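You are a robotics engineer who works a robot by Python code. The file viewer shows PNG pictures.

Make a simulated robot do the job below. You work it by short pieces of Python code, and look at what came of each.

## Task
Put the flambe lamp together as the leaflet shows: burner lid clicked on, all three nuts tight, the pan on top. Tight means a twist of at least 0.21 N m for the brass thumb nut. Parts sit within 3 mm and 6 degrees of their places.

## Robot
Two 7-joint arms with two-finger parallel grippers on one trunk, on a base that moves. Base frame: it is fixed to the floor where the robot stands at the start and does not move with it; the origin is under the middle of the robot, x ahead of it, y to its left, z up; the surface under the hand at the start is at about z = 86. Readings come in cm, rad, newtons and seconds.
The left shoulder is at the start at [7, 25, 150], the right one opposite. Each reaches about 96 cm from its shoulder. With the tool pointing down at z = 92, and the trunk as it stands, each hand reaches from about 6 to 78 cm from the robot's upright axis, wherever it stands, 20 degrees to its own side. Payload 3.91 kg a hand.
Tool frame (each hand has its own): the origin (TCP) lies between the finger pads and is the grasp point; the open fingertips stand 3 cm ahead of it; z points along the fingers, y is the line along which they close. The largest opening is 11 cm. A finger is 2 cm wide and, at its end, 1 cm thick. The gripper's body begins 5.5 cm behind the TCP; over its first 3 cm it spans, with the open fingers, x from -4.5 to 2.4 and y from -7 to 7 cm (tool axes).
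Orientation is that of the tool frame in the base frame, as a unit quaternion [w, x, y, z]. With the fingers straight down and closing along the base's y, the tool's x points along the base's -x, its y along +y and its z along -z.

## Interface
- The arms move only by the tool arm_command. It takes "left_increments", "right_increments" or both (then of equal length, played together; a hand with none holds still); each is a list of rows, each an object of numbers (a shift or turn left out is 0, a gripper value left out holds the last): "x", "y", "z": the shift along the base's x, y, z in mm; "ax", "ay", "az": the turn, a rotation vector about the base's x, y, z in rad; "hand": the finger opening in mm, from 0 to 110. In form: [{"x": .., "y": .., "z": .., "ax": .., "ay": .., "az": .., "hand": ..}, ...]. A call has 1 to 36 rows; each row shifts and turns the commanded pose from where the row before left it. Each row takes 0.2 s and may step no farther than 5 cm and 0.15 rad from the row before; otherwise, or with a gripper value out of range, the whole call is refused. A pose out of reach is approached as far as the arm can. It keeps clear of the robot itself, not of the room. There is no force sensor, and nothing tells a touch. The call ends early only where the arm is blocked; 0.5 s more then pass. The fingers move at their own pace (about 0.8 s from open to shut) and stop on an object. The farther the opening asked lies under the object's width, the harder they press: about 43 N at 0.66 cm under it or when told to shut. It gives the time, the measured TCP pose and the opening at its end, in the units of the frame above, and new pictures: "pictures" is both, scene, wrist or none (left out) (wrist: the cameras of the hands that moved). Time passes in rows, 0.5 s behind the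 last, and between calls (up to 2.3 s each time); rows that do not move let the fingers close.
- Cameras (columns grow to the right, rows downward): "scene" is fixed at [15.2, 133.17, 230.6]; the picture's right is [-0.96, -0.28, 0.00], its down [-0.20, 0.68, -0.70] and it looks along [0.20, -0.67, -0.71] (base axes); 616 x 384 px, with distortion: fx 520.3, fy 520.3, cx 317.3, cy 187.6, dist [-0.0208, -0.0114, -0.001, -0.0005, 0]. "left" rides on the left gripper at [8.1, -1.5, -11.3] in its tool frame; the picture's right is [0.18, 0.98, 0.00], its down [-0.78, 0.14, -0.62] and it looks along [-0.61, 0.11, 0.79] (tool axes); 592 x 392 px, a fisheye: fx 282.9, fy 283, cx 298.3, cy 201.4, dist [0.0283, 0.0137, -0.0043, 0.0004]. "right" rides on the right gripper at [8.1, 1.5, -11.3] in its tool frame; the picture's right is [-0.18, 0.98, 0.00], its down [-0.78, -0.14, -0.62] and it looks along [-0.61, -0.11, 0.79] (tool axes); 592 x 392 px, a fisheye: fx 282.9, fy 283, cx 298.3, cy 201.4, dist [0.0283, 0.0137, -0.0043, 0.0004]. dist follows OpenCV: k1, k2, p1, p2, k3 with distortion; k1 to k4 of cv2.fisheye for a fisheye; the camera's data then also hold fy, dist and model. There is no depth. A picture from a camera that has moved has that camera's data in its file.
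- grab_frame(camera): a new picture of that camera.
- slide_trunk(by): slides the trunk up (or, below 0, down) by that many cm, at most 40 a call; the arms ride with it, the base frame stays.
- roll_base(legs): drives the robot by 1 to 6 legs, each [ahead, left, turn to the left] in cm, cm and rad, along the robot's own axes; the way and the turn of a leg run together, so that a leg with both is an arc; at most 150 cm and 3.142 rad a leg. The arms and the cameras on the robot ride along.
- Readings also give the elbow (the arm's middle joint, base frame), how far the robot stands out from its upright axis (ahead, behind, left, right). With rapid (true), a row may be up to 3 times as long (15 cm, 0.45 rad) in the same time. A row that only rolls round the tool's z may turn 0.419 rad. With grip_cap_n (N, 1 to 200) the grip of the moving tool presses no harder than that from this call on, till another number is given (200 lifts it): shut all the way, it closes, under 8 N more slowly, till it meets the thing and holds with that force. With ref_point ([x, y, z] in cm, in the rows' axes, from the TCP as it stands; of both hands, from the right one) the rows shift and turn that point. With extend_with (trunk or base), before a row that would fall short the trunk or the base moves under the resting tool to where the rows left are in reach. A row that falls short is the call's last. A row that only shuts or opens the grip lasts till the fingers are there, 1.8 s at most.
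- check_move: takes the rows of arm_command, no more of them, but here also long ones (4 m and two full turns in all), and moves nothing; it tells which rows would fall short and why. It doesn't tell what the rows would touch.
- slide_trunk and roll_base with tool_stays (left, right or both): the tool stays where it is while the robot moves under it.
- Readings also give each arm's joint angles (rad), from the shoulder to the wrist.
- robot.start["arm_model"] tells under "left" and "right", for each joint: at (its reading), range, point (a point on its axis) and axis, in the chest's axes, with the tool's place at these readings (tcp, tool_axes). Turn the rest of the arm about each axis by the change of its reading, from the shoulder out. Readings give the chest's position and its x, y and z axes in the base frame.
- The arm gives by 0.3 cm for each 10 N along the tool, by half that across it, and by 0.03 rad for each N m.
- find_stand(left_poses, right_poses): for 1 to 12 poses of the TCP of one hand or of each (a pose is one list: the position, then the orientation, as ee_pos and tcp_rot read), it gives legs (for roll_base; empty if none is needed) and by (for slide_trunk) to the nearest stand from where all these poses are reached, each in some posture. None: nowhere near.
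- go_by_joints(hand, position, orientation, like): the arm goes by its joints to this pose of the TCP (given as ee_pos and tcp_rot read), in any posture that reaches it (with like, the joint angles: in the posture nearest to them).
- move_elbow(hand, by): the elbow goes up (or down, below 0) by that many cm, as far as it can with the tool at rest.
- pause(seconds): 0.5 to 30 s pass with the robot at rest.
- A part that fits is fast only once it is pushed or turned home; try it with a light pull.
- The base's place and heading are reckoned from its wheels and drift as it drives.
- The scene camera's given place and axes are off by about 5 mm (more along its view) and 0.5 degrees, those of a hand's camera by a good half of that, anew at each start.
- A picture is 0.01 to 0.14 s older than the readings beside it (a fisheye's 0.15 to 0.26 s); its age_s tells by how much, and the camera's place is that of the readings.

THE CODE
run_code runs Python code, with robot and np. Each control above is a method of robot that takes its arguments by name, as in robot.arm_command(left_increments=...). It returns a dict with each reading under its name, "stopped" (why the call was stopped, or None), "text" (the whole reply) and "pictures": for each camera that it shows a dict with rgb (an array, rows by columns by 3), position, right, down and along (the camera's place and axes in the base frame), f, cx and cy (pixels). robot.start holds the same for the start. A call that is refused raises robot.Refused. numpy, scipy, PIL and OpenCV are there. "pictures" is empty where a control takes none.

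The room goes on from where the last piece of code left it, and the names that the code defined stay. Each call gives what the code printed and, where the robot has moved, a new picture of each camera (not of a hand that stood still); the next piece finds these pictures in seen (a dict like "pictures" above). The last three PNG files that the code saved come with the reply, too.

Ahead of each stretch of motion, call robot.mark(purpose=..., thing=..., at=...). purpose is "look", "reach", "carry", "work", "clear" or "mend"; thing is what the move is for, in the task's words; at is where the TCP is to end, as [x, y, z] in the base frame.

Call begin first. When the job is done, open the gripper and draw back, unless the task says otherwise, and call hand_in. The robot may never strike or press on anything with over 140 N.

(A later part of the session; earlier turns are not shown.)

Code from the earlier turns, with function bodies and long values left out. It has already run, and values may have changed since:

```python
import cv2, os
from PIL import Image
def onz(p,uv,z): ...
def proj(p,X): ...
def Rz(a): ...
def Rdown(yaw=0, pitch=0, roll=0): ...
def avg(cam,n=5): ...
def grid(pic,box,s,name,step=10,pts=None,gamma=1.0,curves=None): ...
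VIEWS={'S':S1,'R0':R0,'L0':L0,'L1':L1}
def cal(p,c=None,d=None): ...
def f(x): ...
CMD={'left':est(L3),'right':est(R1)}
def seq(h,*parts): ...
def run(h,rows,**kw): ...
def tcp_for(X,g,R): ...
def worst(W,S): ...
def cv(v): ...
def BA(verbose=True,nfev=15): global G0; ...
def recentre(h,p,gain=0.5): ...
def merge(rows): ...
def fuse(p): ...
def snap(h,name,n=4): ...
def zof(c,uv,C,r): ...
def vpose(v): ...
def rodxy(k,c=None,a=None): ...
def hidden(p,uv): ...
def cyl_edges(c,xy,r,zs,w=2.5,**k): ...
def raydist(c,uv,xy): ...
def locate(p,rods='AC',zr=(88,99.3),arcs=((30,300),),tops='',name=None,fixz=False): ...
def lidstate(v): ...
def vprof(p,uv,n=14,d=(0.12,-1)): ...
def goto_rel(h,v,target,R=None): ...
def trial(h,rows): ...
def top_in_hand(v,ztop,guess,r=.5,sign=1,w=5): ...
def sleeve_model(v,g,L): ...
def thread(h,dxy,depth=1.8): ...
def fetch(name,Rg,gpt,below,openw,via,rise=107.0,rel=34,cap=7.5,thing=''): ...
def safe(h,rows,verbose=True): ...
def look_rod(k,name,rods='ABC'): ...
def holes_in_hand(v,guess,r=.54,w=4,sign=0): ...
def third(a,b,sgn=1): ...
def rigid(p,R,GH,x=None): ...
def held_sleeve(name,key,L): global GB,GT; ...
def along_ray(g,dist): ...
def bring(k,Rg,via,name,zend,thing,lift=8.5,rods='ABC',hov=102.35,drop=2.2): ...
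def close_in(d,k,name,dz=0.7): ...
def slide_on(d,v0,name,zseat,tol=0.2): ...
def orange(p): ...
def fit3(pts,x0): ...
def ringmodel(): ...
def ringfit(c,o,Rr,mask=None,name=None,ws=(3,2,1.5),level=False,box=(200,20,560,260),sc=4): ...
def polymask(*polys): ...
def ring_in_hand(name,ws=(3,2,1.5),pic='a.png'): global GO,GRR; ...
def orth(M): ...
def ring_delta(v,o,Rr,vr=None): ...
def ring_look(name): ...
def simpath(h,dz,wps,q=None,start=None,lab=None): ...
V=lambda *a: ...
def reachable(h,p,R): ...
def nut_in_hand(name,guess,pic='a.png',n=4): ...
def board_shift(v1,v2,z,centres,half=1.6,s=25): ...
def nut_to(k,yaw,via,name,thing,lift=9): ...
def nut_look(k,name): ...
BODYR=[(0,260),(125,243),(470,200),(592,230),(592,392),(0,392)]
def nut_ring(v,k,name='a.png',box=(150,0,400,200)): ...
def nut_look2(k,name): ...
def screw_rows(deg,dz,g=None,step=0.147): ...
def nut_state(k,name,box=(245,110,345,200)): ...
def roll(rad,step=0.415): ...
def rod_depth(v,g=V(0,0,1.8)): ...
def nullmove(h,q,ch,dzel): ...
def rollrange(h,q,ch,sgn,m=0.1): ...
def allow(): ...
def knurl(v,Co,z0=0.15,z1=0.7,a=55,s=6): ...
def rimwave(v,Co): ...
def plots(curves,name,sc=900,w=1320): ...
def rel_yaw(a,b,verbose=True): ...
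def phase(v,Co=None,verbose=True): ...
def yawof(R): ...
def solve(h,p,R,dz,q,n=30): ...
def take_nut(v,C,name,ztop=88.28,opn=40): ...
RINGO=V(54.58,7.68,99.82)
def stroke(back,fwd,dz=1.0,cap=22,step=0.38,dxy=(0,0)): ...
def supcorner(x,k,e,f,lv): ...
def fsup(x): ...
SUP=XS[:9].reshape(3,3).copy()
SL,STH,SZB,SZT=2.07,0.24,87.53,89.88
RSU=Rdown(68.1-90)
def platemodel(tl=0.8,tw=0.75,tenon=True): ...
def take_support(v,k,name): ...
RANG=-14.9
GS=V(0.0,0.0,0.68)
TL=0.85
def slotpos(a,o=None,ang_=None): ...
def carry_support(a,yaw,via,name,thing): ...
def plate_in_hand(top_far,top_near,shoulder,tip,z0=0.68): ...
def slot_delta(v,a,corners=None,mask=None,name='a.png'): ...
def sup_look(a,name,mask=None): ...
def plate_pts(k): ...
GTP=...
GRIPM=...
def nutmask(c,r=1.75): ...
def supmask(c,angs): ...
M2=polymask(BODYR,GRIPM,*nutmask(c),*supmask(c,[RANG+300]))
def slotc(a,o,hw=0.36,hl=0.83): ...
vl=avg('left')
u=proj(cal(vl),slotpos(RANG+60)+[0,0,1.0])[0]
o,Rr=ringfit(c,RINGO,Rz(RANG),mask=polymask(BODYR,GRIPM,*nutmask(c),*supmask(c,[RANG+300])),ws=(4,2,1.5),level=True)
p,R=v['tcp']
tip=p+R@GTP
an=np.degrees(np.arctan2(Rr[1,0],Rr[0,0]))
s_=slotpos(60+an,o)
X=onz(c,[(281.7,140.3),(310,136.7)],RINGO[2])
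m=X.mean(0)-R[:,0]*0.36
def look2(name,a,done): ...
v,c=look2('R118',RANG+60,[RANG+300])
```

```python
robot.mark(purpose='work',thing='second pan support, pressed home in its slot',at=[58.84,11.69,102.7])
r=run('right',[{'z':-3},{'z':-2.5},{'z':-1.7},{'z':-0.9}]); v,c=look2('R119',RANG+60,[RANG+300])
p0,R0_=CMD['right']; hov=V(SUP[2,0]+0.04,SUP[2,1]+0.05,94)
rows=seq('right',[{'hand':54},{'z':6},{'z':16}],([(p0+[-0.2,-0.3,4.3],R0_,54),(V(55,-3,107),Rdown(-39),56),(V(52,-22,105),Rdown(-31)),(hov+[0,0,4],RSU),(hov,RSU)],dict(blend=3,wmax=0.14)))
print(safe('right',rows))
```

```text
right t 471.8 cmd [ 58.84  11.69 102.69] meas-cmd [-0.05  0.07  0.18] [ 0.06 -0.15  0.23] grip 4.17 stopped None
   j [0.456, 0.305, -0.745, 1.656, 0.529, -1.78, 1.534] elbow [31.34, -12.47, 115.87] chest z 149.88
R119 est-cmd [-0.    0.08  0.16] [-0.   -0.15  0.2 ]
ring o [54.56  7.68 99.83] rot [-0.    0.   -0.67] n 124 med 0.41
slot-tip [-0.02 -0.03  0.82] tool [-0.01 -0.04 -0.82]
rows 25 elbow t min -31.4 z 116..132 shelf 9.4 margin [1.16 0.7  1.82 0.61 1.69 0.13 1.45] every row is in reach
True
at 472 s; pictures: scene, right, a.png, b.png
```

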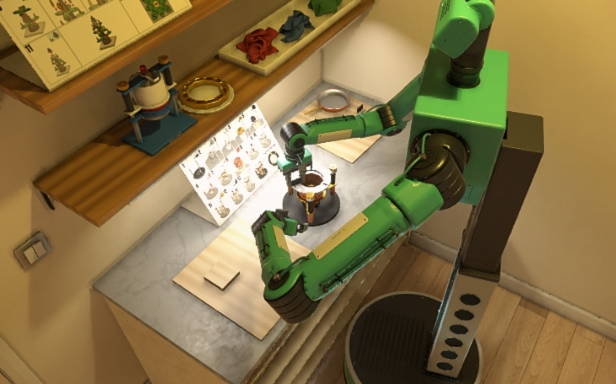

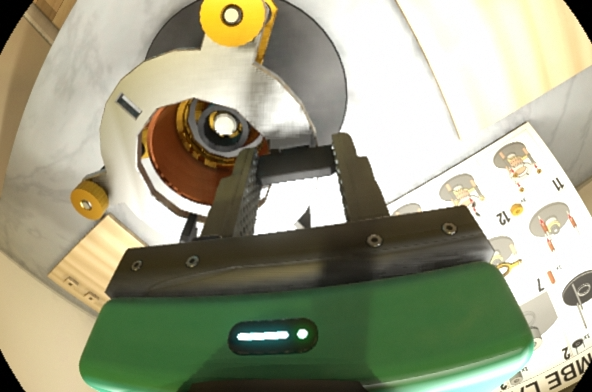

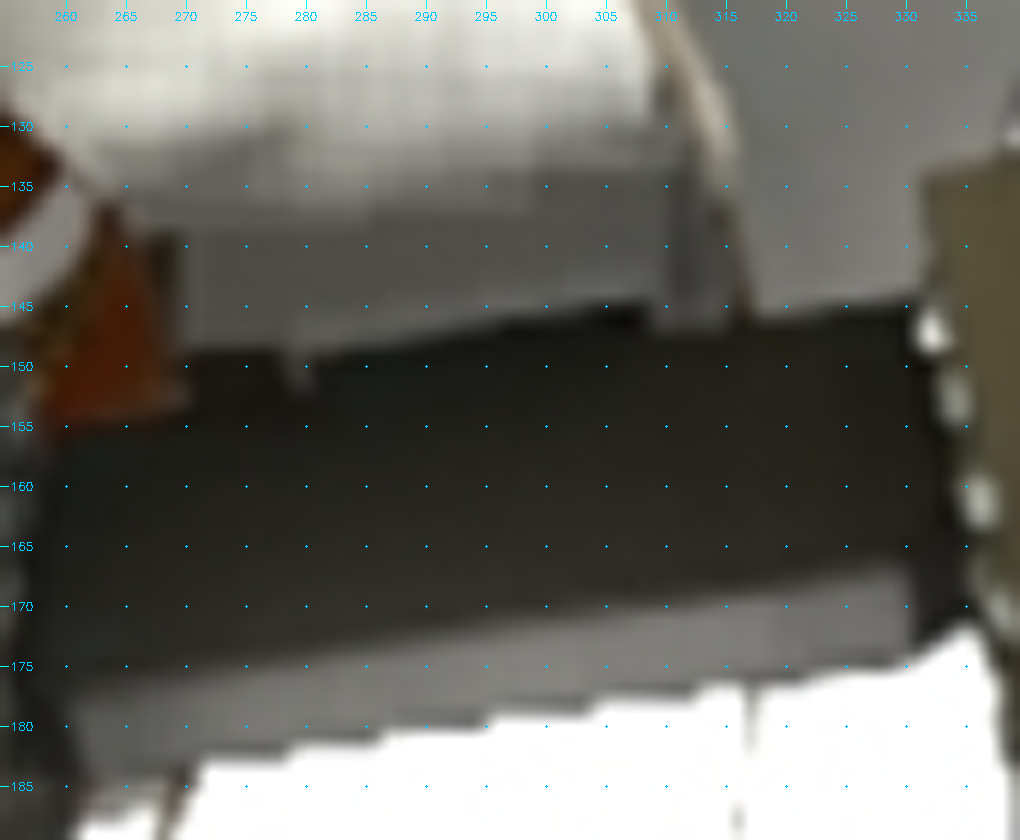

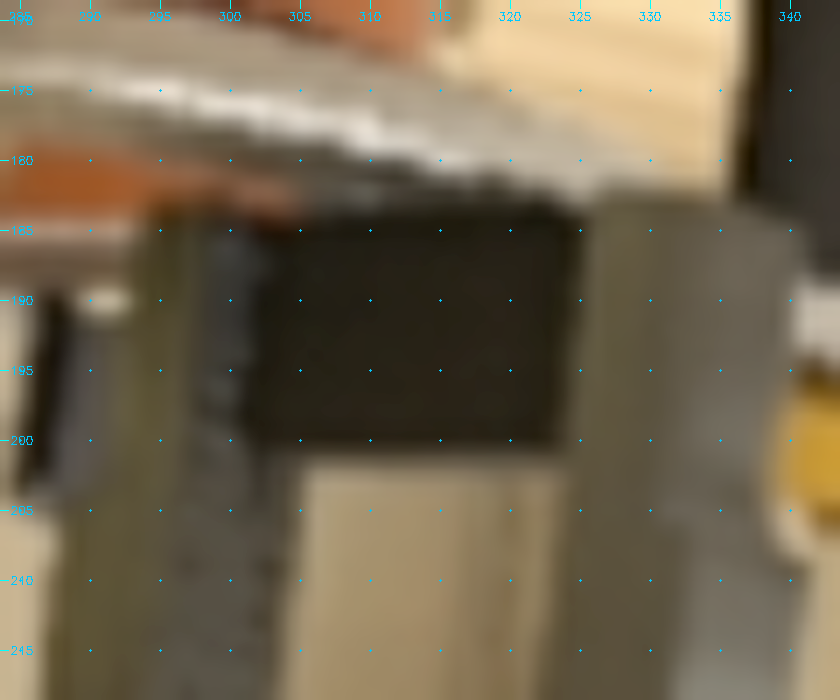

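```python
robot.mark(purpose='reach',thing='third pan support',at=[SUP[2,0],SUP[2,1],90.65])
r=run('right',rows); v=snap('right','R120'); c=cal(v)
u=proj(c,V(SUP[2,0],SUP[2,1],SZT))[0]
grid(v,(u[0]-55,u[1]-45,u[0]+55,u[1]+45),9,'a.png',step=10,gamma=.7,pts=proj(c,plate_pts(2))); print(proj(c,plate_pts(2)))
vl=avg('left'); grid(vl,(220,150,370,235),6,'b.png',step=10,gamma=.8)
vs=avg('scene'); grid(vs,(275,150,355,230),10,'c.png',step=10)
```

```text
right t 478.0 cmd [ 49.5  -51.07  94.  ] meas-cmd [-0.07  0.04 -0.06] [-0.11  0.02 -0.11] grip 5.56 stopped None
   j [0.206, 0.986, -0.316, 0.888, 1.141, -1.169, -0.054] elbow [19.23, -34.76, 128.05] chest z 149.94
R120 est-cmd [-0.    0.08 -0.09] [-0.07 -0.02 -0.09]
[[266.35 156.19]
 [264.47 149.48]
 [324.12 146.73]
 [323.04 139.73]
 [265.83 140.29]
 [264.16 134.13]
 [325.37 130.28]
 [324.39 123.85]]
at 478 s; pictures: scene, right, a.png, b.png, c.png
```

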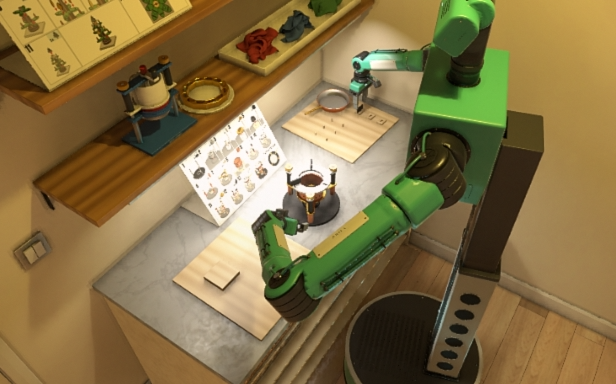

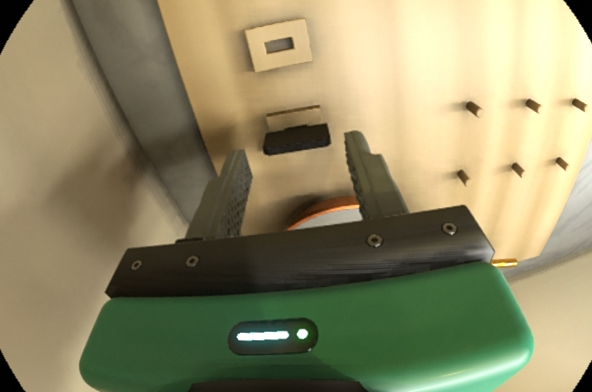

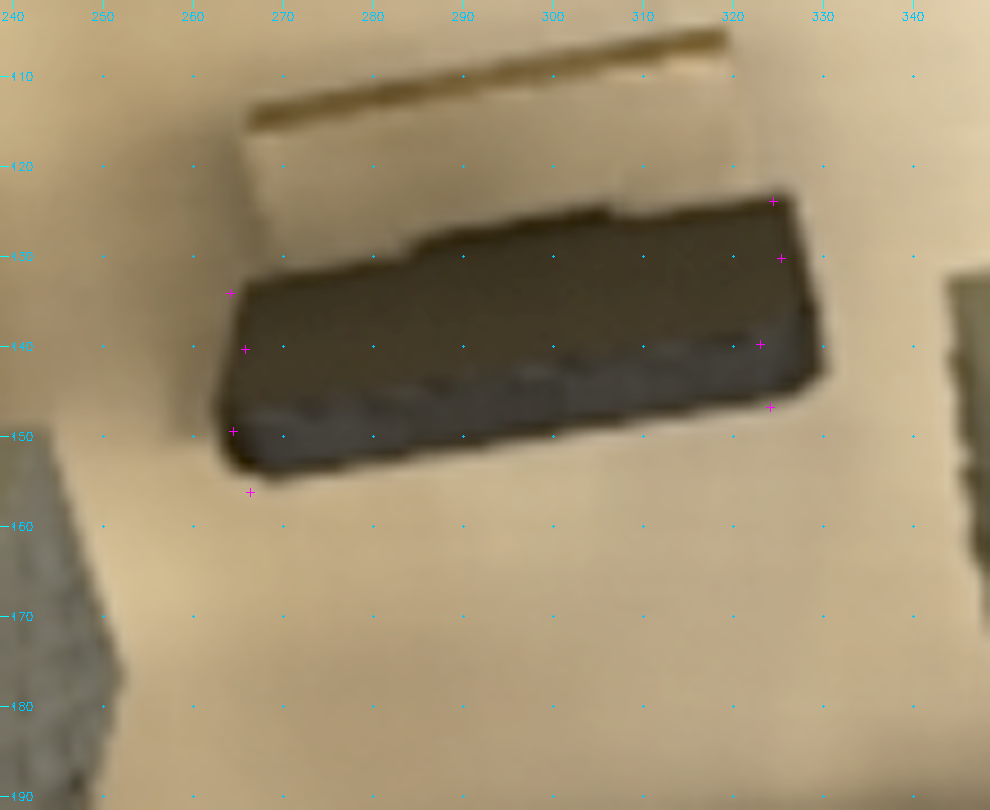

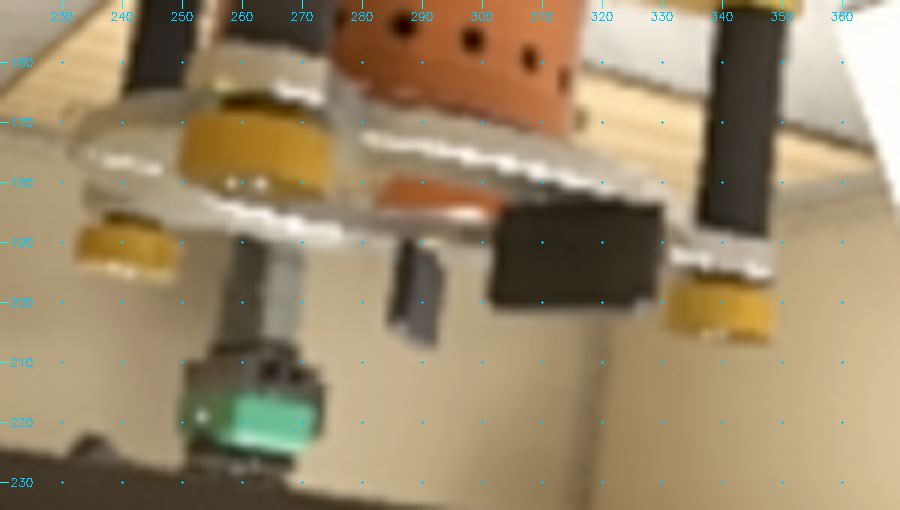

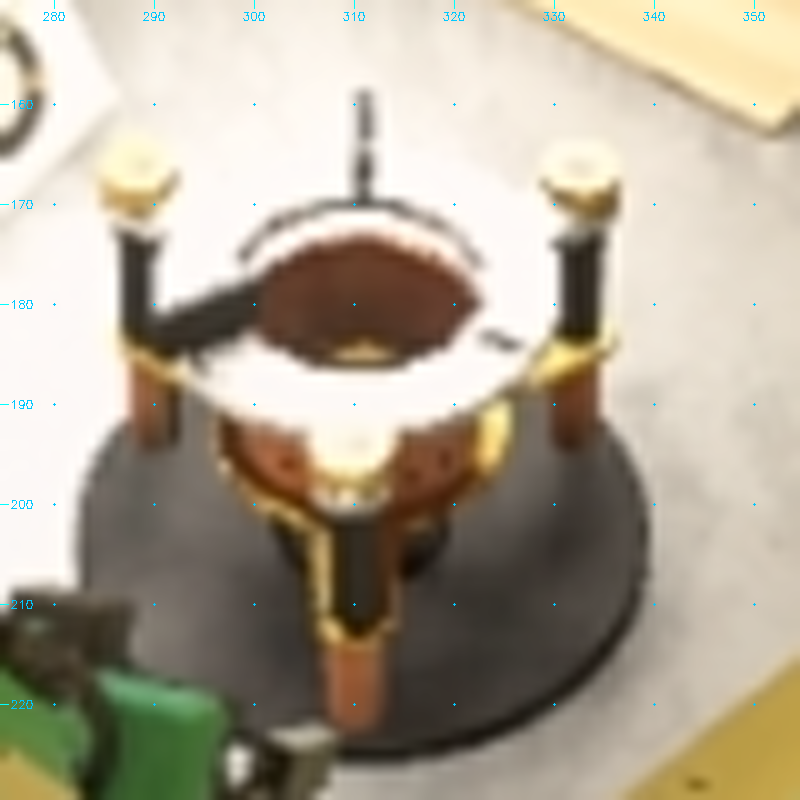

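```python
pp=plate_pts(2); obs=onz(c,[(265.6,132.8),(326.4,122.8)],SZB).mean(0); dd=obs-pp[[5,7]].mean(0); print(dd)
SUP[2,:2]+=dd[:2]
v=take_support(v,2,'R121')
def try_carry(a,yaw,via):
    p0,R0_=CMD['right']; Rg=Rdown(yaw); tg=tcp_for(slotpos(a)+[0,0,0.75],GS+[0,0,SZT-SZB+TL],Rg)
    rows=seq('right',[{'z':4},{'z':9}],([(p0+[0,0,7],R0_)]+via+[(tg+[0,0,2.0],Rg)],dict(blend=3.5,wmax=0.14)),[{'z':-9},{'z':-7},{'z':-4}])
    return safe('right',rows)
via3=[(V(50,-22,106),Rdown(20)),(V(49.5,-3,107),Rdown(60))]
print(try_carry(RANG+180,75.1,via3))
```

```text
[-0.01  0.15  0.  ]
[-0.03  0.01 -3.3 ]
right t 480.7 cmd [ 49.47 -51.06  90.7 ] meas-cmd [-0.05  0.08 -0.13] [-0.02 -0.11 -0.11] grip 4.11 stopped None
   j [0.264, 0.92, -0.335, 0.759, 1.115, -1.122, -0.126] elbow [20.97, -33.21, 126.76] chest z 149.95
R121 est-cmd [-0.02  0.07 -0.19] [-0.01 -0.03 -0.09]
top expected in hand [-0.01  0.01  0.63]
rows 26 elbow t min -32.5 z 119..133 shelf 10.3 margin [1.13 0.96 1.6  0.46 1.68 0.23 2.73] every row is in reach
True
at 481 s; pictures: scene, right, a.png
```

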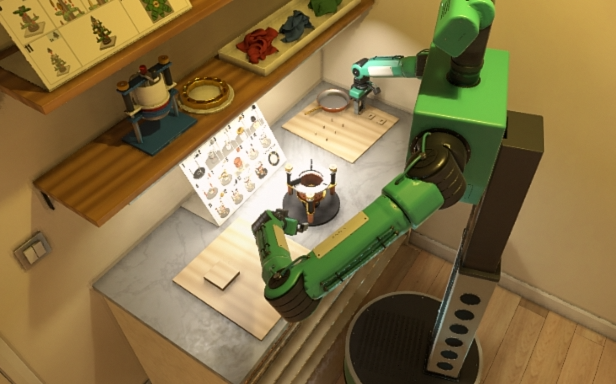

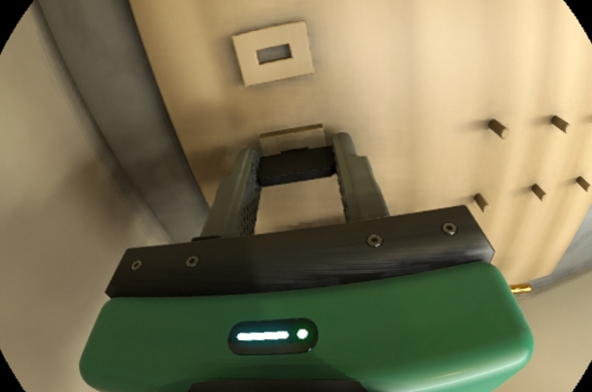

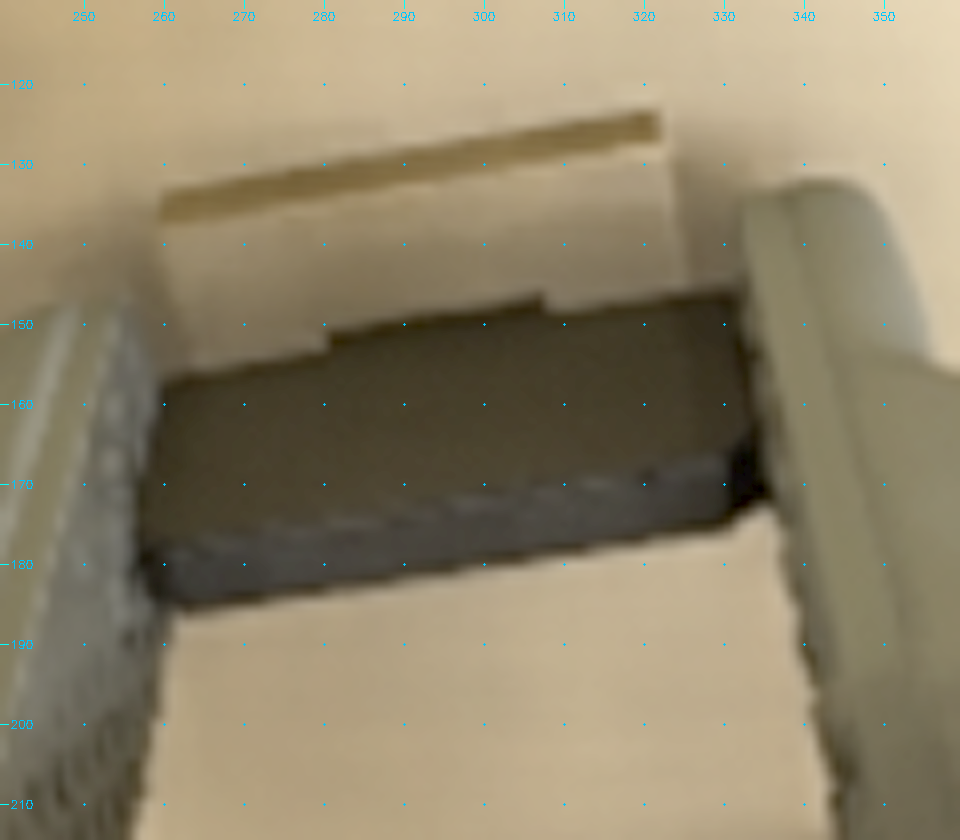

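```python
v=carry_support(RANG+180,75.1,via3,'R122','third pan support'); c=cal(v)
grid(v,(255,120,340,190),12,'a.png',step=5,gamma=1.0)
o,Rr=ringfit(c,RINGO,Rz(RANG),mask=polymask(BODYR,GRIPM,*nutmask(c),*supmask(c,[RANG+300,RANG+60])),ws=(4,2,1.5),level=True,name='c.png',box=(80,0,380,250),sc=4)
```

```text
rows 26 elbow t min -32.5 z 119..133 shelf 10.3 margin [1.13 0.96 1.6  0.46 1.68 0.23 2.73] every row is in reach
right t 486.8 cmd [ 48.91   9.19 104.45] meas-cmd [0.1  0.11 0.07] [0.18 0.14 0.11] grip 4.11 stopped None
   j [0.452, 0.571, -0.977, 1.977, 0.698, -1.721, -0.269] elbow [29.32, -21.95, 119.38] chest z 149.79
R122 est-cmd [ 0.11  0.11 -0.03] [0.22 0.18 0.13]
ring o [54.71  7.59 99.85] rot [-0.   -0.    0.34] n 88 med 0.33
at 487 s; pictures: scene, right, b.png, a.png, c.png
```

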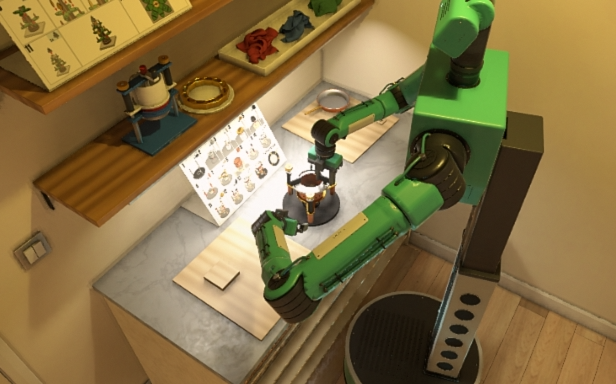

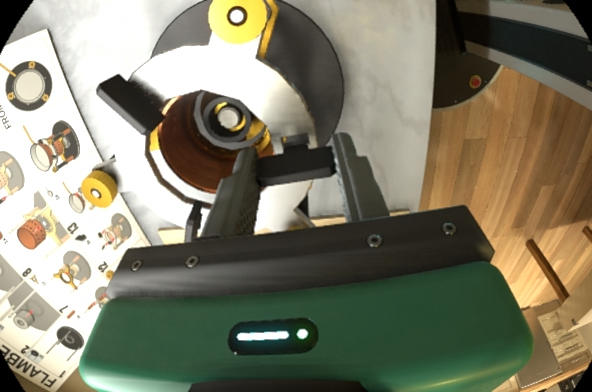

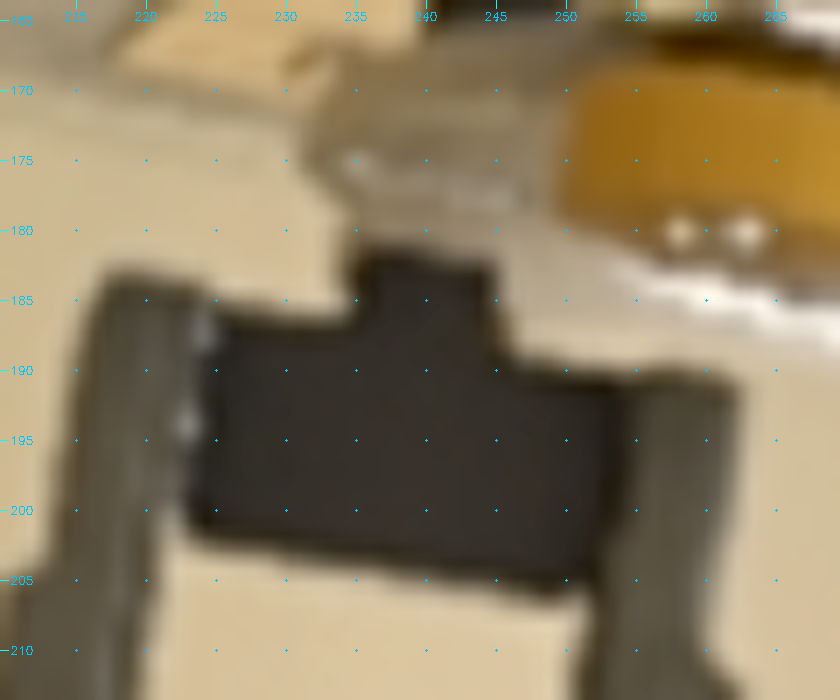

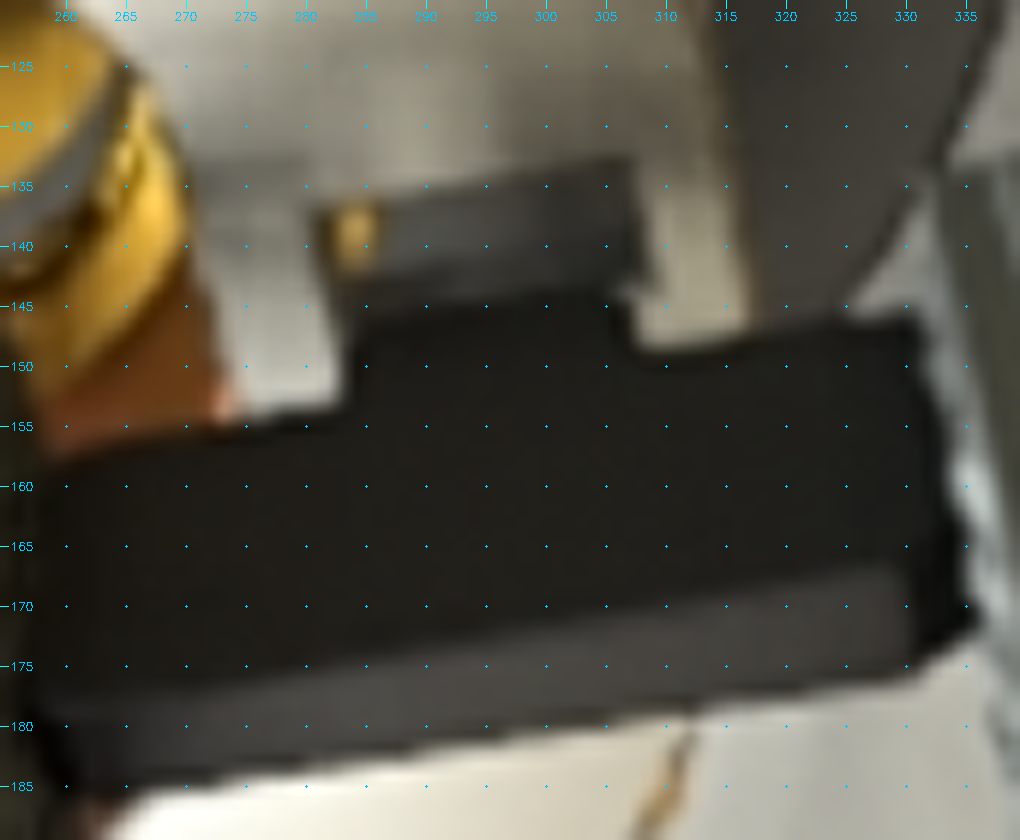

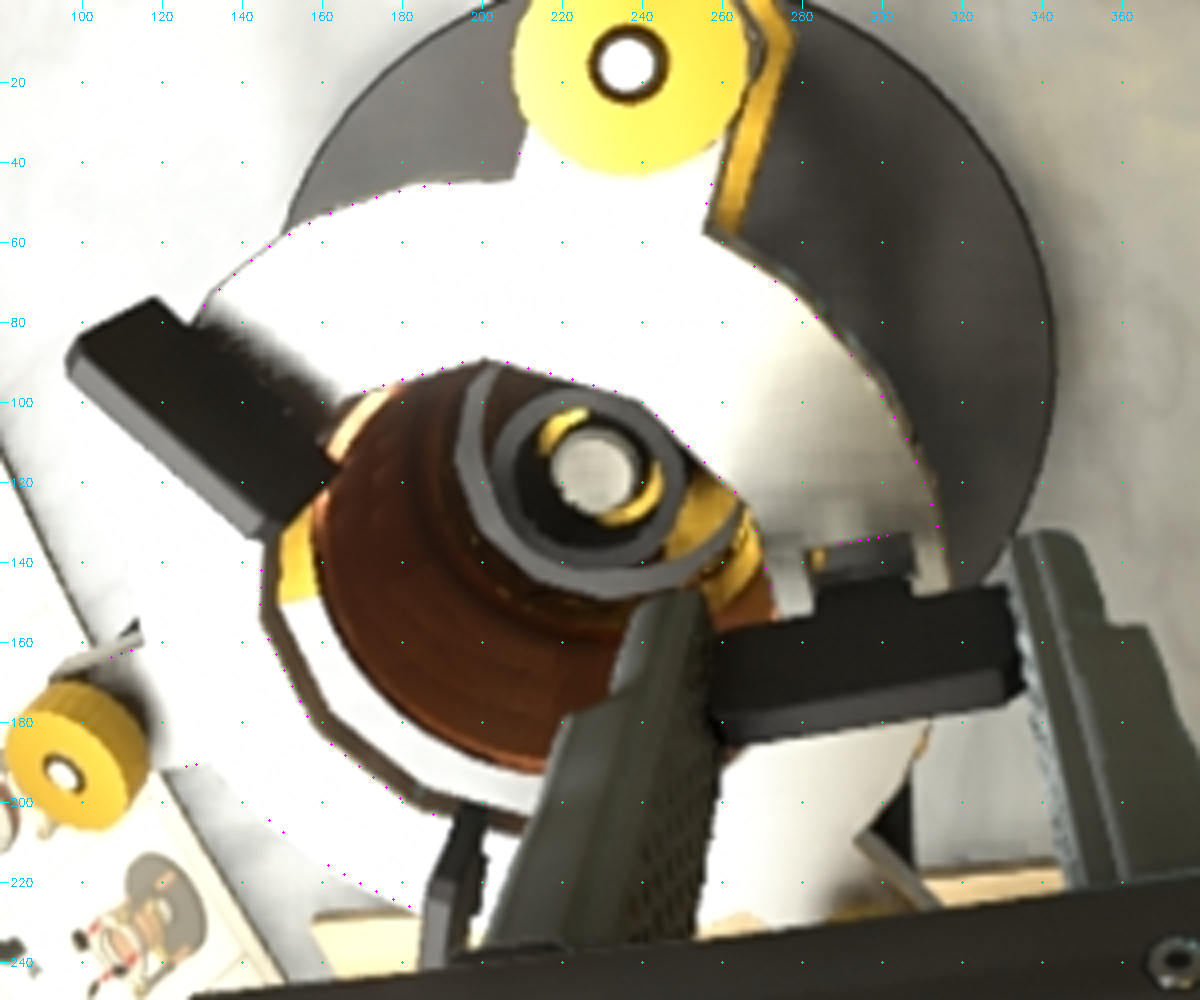

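```python
GTP,yy=plate_in_hand([(261,186.3),(330.5,176.1)],[(260,178.5),(330,166.6)],[(283,153.5),(307.6,148.8)],[(283,147),(306,143.3)],z0=0.65); print(GTP)
p,R=v['tcp']; tip=p+R@GTP
X=onz(c,[(280.3,137.1),(307.2,132.5)],RINGO[2]); m=X.mean(0)-R[:,0]*0.36; print(np.linalg.norm(X[0]-X[1]),m-tip,R.T@(m-tip),np.degrees(np.arctan2(*(X[1]-X[0])[[1,0]])))
an=np.degrees(np.arctan2(Rr[1,0],Rr[0,0])); s_=slotpos(180+an,o); print(s_-tip,R.T@(s_-tip))
v8=fuse(avg('right',12)); im=v8['rgb'][25:265,0:150]; im=cv2.resize(im,None,fx=6,fy=6,interpolation=cv2.INTER_LANCZOS4); im=cv2.rotate(im,cv2.ROTATE_90_CLOCKWISE); Image.fromarray((255*(im/255.)**1.2).astype(np.uint8)).save('a.png'); VIEWS['R122b']=v8
```

```text
plate x,y,z,pitch,yaw,tenon len,half width [ 0.07 -0.03  0.65 -0.72 -0.33  0.78  0.71] 2.2
[ 0.03 -0.03  3.78]
1.6775439688584626 [-0.03 -0.18 -0.83] [ 0.19 -0.02  0.83] 165.45285771895624
[ 0.  -0.2 -0.8] [ 0.2  -0.06  0.8 ]
at 487 s; pictures: a.png
```

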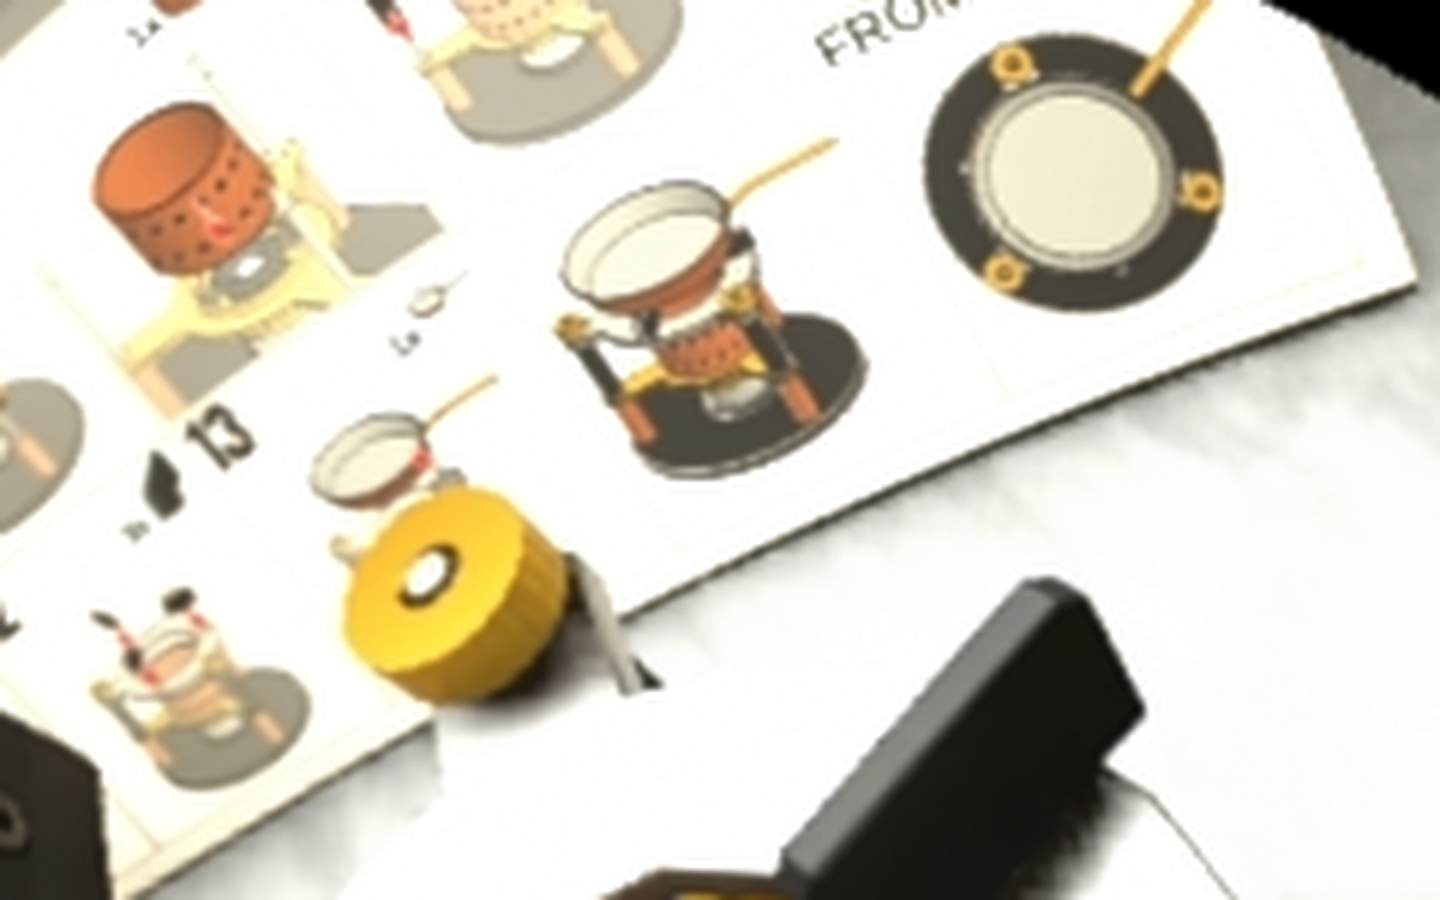

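```python
r=run('right',[{'x':-0.1,'y':-0.7,'z':-3.2},{'x':0,'y':-0.6,'z':-2.8}]); v,c=look2('R123',RANG+180,[RANG+300,RANG+60])
```

```text
right t 487.6 cmd [ 48.9    9.06 103.85] meas-cmd [-0.07  0.   -0.15] [0.18 0.14 0.11] grip 4.11 stopped None
   j [0.447, 0.572, -0.981, 1.967, 0.691, -1.707, -0.274] elbow [28.97, -21.71, 119.21] chest z 149.79
R123 est-cmd [ 0.01  0.07 -0.17] [0.18 0.16 0.11]
ring o [54.57  7.69 99.79] rot [-0.    0.    0.12] n 80 med 0.3
slot-tip [-0.02  0.09 -0.1 ] tool [-0.08  0.04  0.11]
at 488 s; pictures: scene, right, a.png, b.png
```

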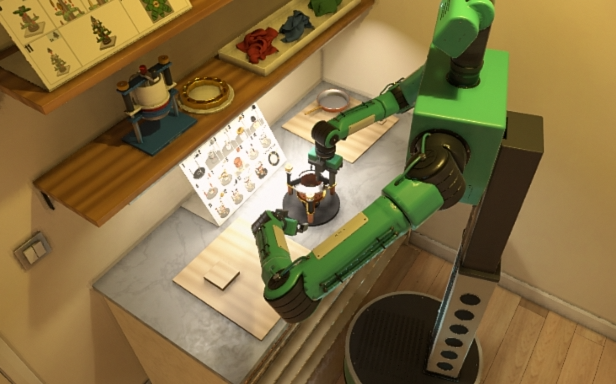

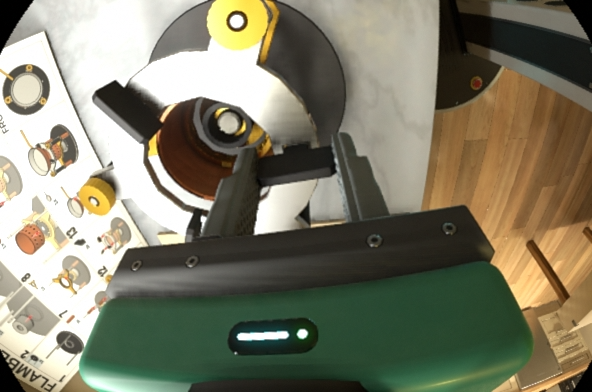

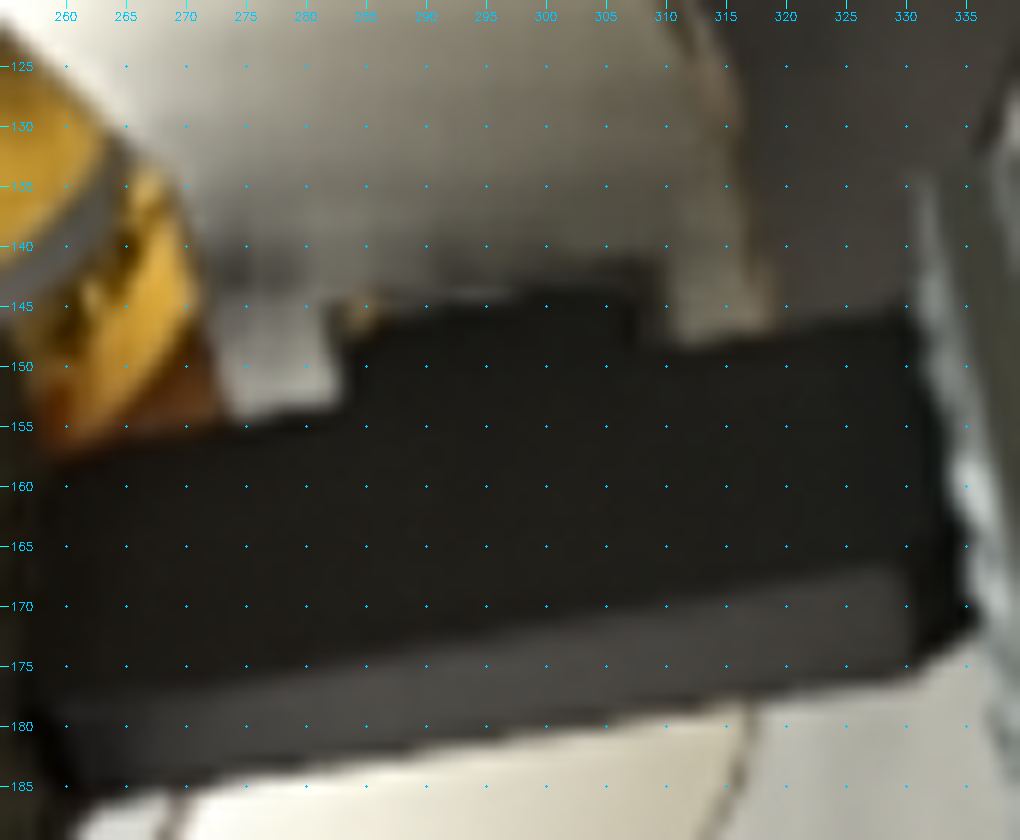

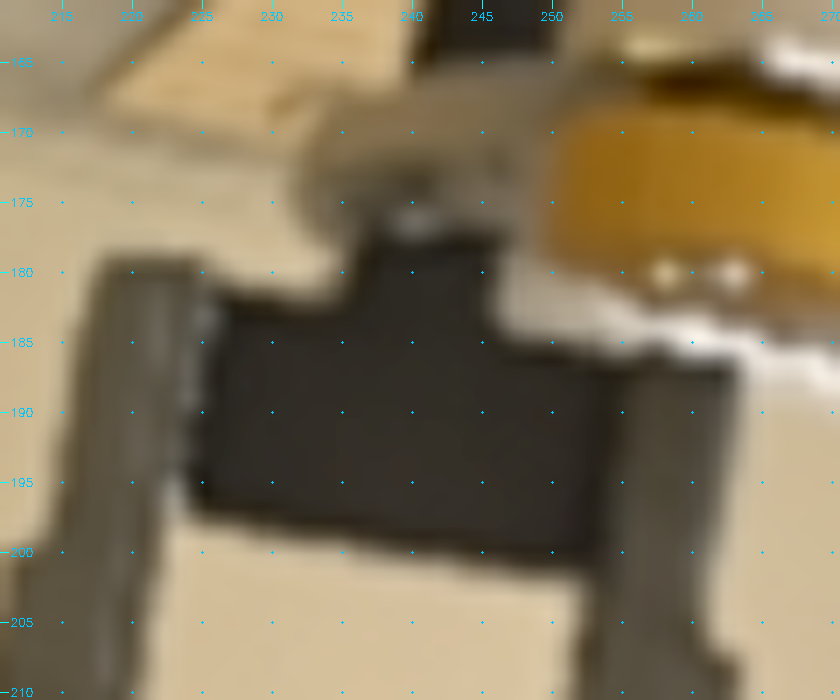

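```python
robot.mark(purpose='work',thing='third pan support, pressed home in its slot',at=[48.9,9.1,102.65])
r=run('right',[{'y':0.2,'z':-1.5},{'z':-2.0},{'z':-2.0}]); v,c=look2('R124',RANG+180,[RANG+300,RANG+60])
```

```text
right t 488.7 cmd [ 48.9    9.08 103.3 ] meas-cmd [-0.09  0.06 -0.18] [0.18 0.14 0.11] grip 4.11 stopped None
   j [0.44, 0.572, -0.984, 1.958, 0.686, -1.693, -0.278] elbow [28.72, -21.96, 119.2] chest z 149.79
R124 est-cmd [-0.04  0.09 -0.14] [0.21 0.15 0.11]
ring o [54.56  7.67 99.9 ] rot [-0.    0.    0.19] n 80 med 0.29
slot-tip [0.02 0.02 0.52] tool [-0.02 -0.01 -0.52]
at 489 s; pictures: scene, right, a.png, b.png
```

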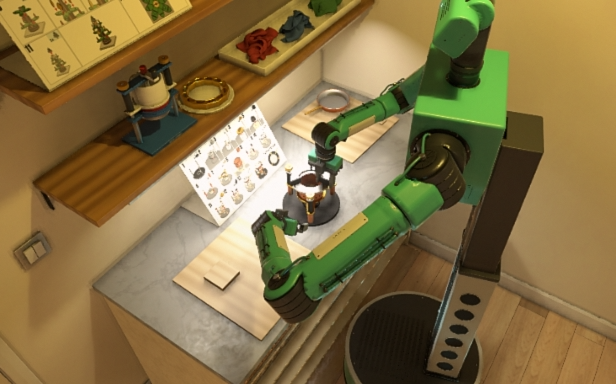

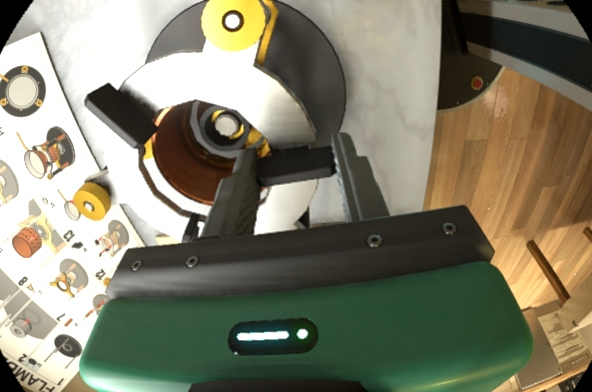

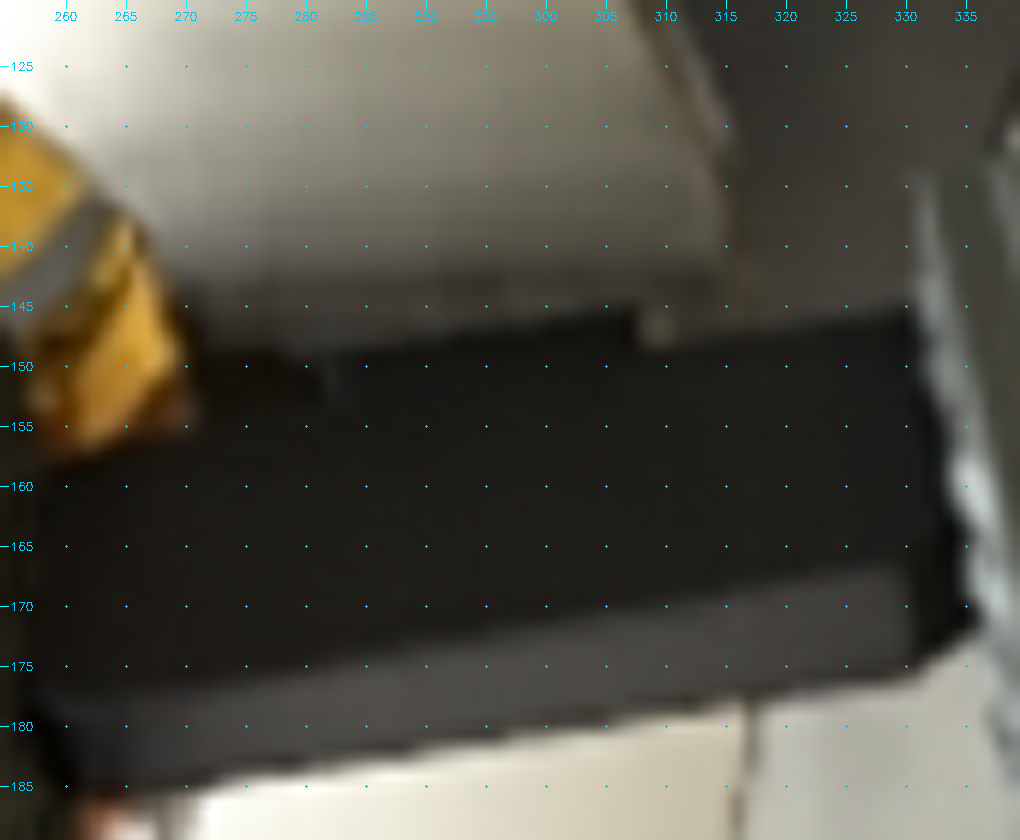

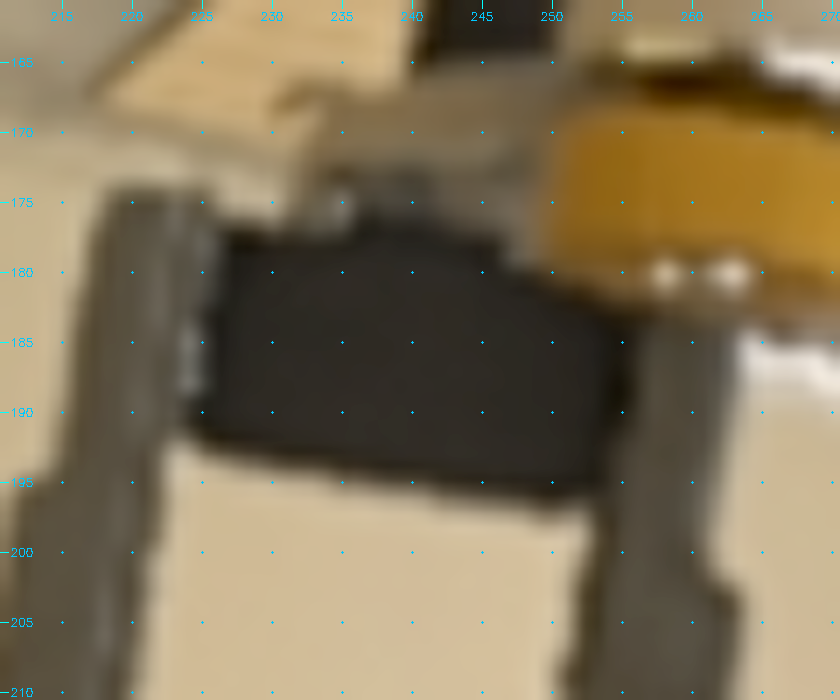

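```python
r=run('right',[{'z':-2.5},{'z':-1.8},{'z':-1.0}]); v,c=look2('R125',RANG+180,[RANG+300,RANG+60])
PC=V(62.25,-53.53,89.64)
for k in ['R0','R1','R2','R3','R4','R48','R57','R58','R95','R96']:
    w=VIEWS[k]
    try: cc=cal(w); print(k,np.round(cc['position'],1),proj(cc,PC)[0].round(0),proj(cc,V(70.96,-38.3,90.7))[0].round(0))
    except Exception as e: print(k,e)
ims=[]
for k in ['R3','R4','R57','R95']:
    w=VIEWS[k]; u=proj(cal(w),V(65,-48,89))[0]; x0=int(np.clip(u[0]-110,0,592-220)); y0=int(np.clip(u[1]-80,0,392-160))
    ims.append(grid(w,(x0,y0,x0+220,y0+160),3,None,step=20,gamma=.8))
Image.fromarray(np.vstack([np.hstack(ims[:2]),np.hstack(ims[2:])])).save('c.png')
```

```text
right t 489.4 cmd [ 48.9    9.08 102.77] meas-cmd [-0.03  0.04  0.13] [0.09 0.07 0.11] grip 4.11 stopped None
   j [0.44, 0.571, -0.988, 1.951, 0.681, -1.688, -0.279] elbow [28.46, -21.96, 119.34] chest z 149.87
R125 est-cmd [-0.02  0.05  0.02] [0.16 0.09 0.1 ]
ring o [54.56  7.61 99.82] rot [ 0.   -0.    0.07] n 82 med 0.36
slot-tip [-0.01  0.01  0.81] tool [-0.01  0.01 -0.81]
R0 [ 41.5 -40.  122.6] [231. 184.] [343. 219.]
R1 [ 44.3 -28.4 122.6] [156. 181.] [265. 216.]
R2 [ 44.3 -28.6 122.7] [157. 182.] [266. 216.]
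R3 [ 48.7 -47.7 110.7] [487.  34.] [ 536. -161.]
R4 [ 48.7 -47.9 104.4] [542.  50.] [ 596. -188.]
R48 [ 61.  -42.  105.8] [464. 277.] [394.  -1.]
R57 [ 44.9 -50.3 104.6] [ 53. 122.] [122. 288.]
R58 [ 44.7 -50.3 101.4] [ 23. 146.] [110. 314.]
R95 [ 69.1 -29.9 104.5] [ -2. 129.] [175. 122.]
R96 [ 69.2 -30.4 101.3] [-31. 144.] [156. 142.]
at 489 s; pictures: scene, a.png, b.png, c.png
```

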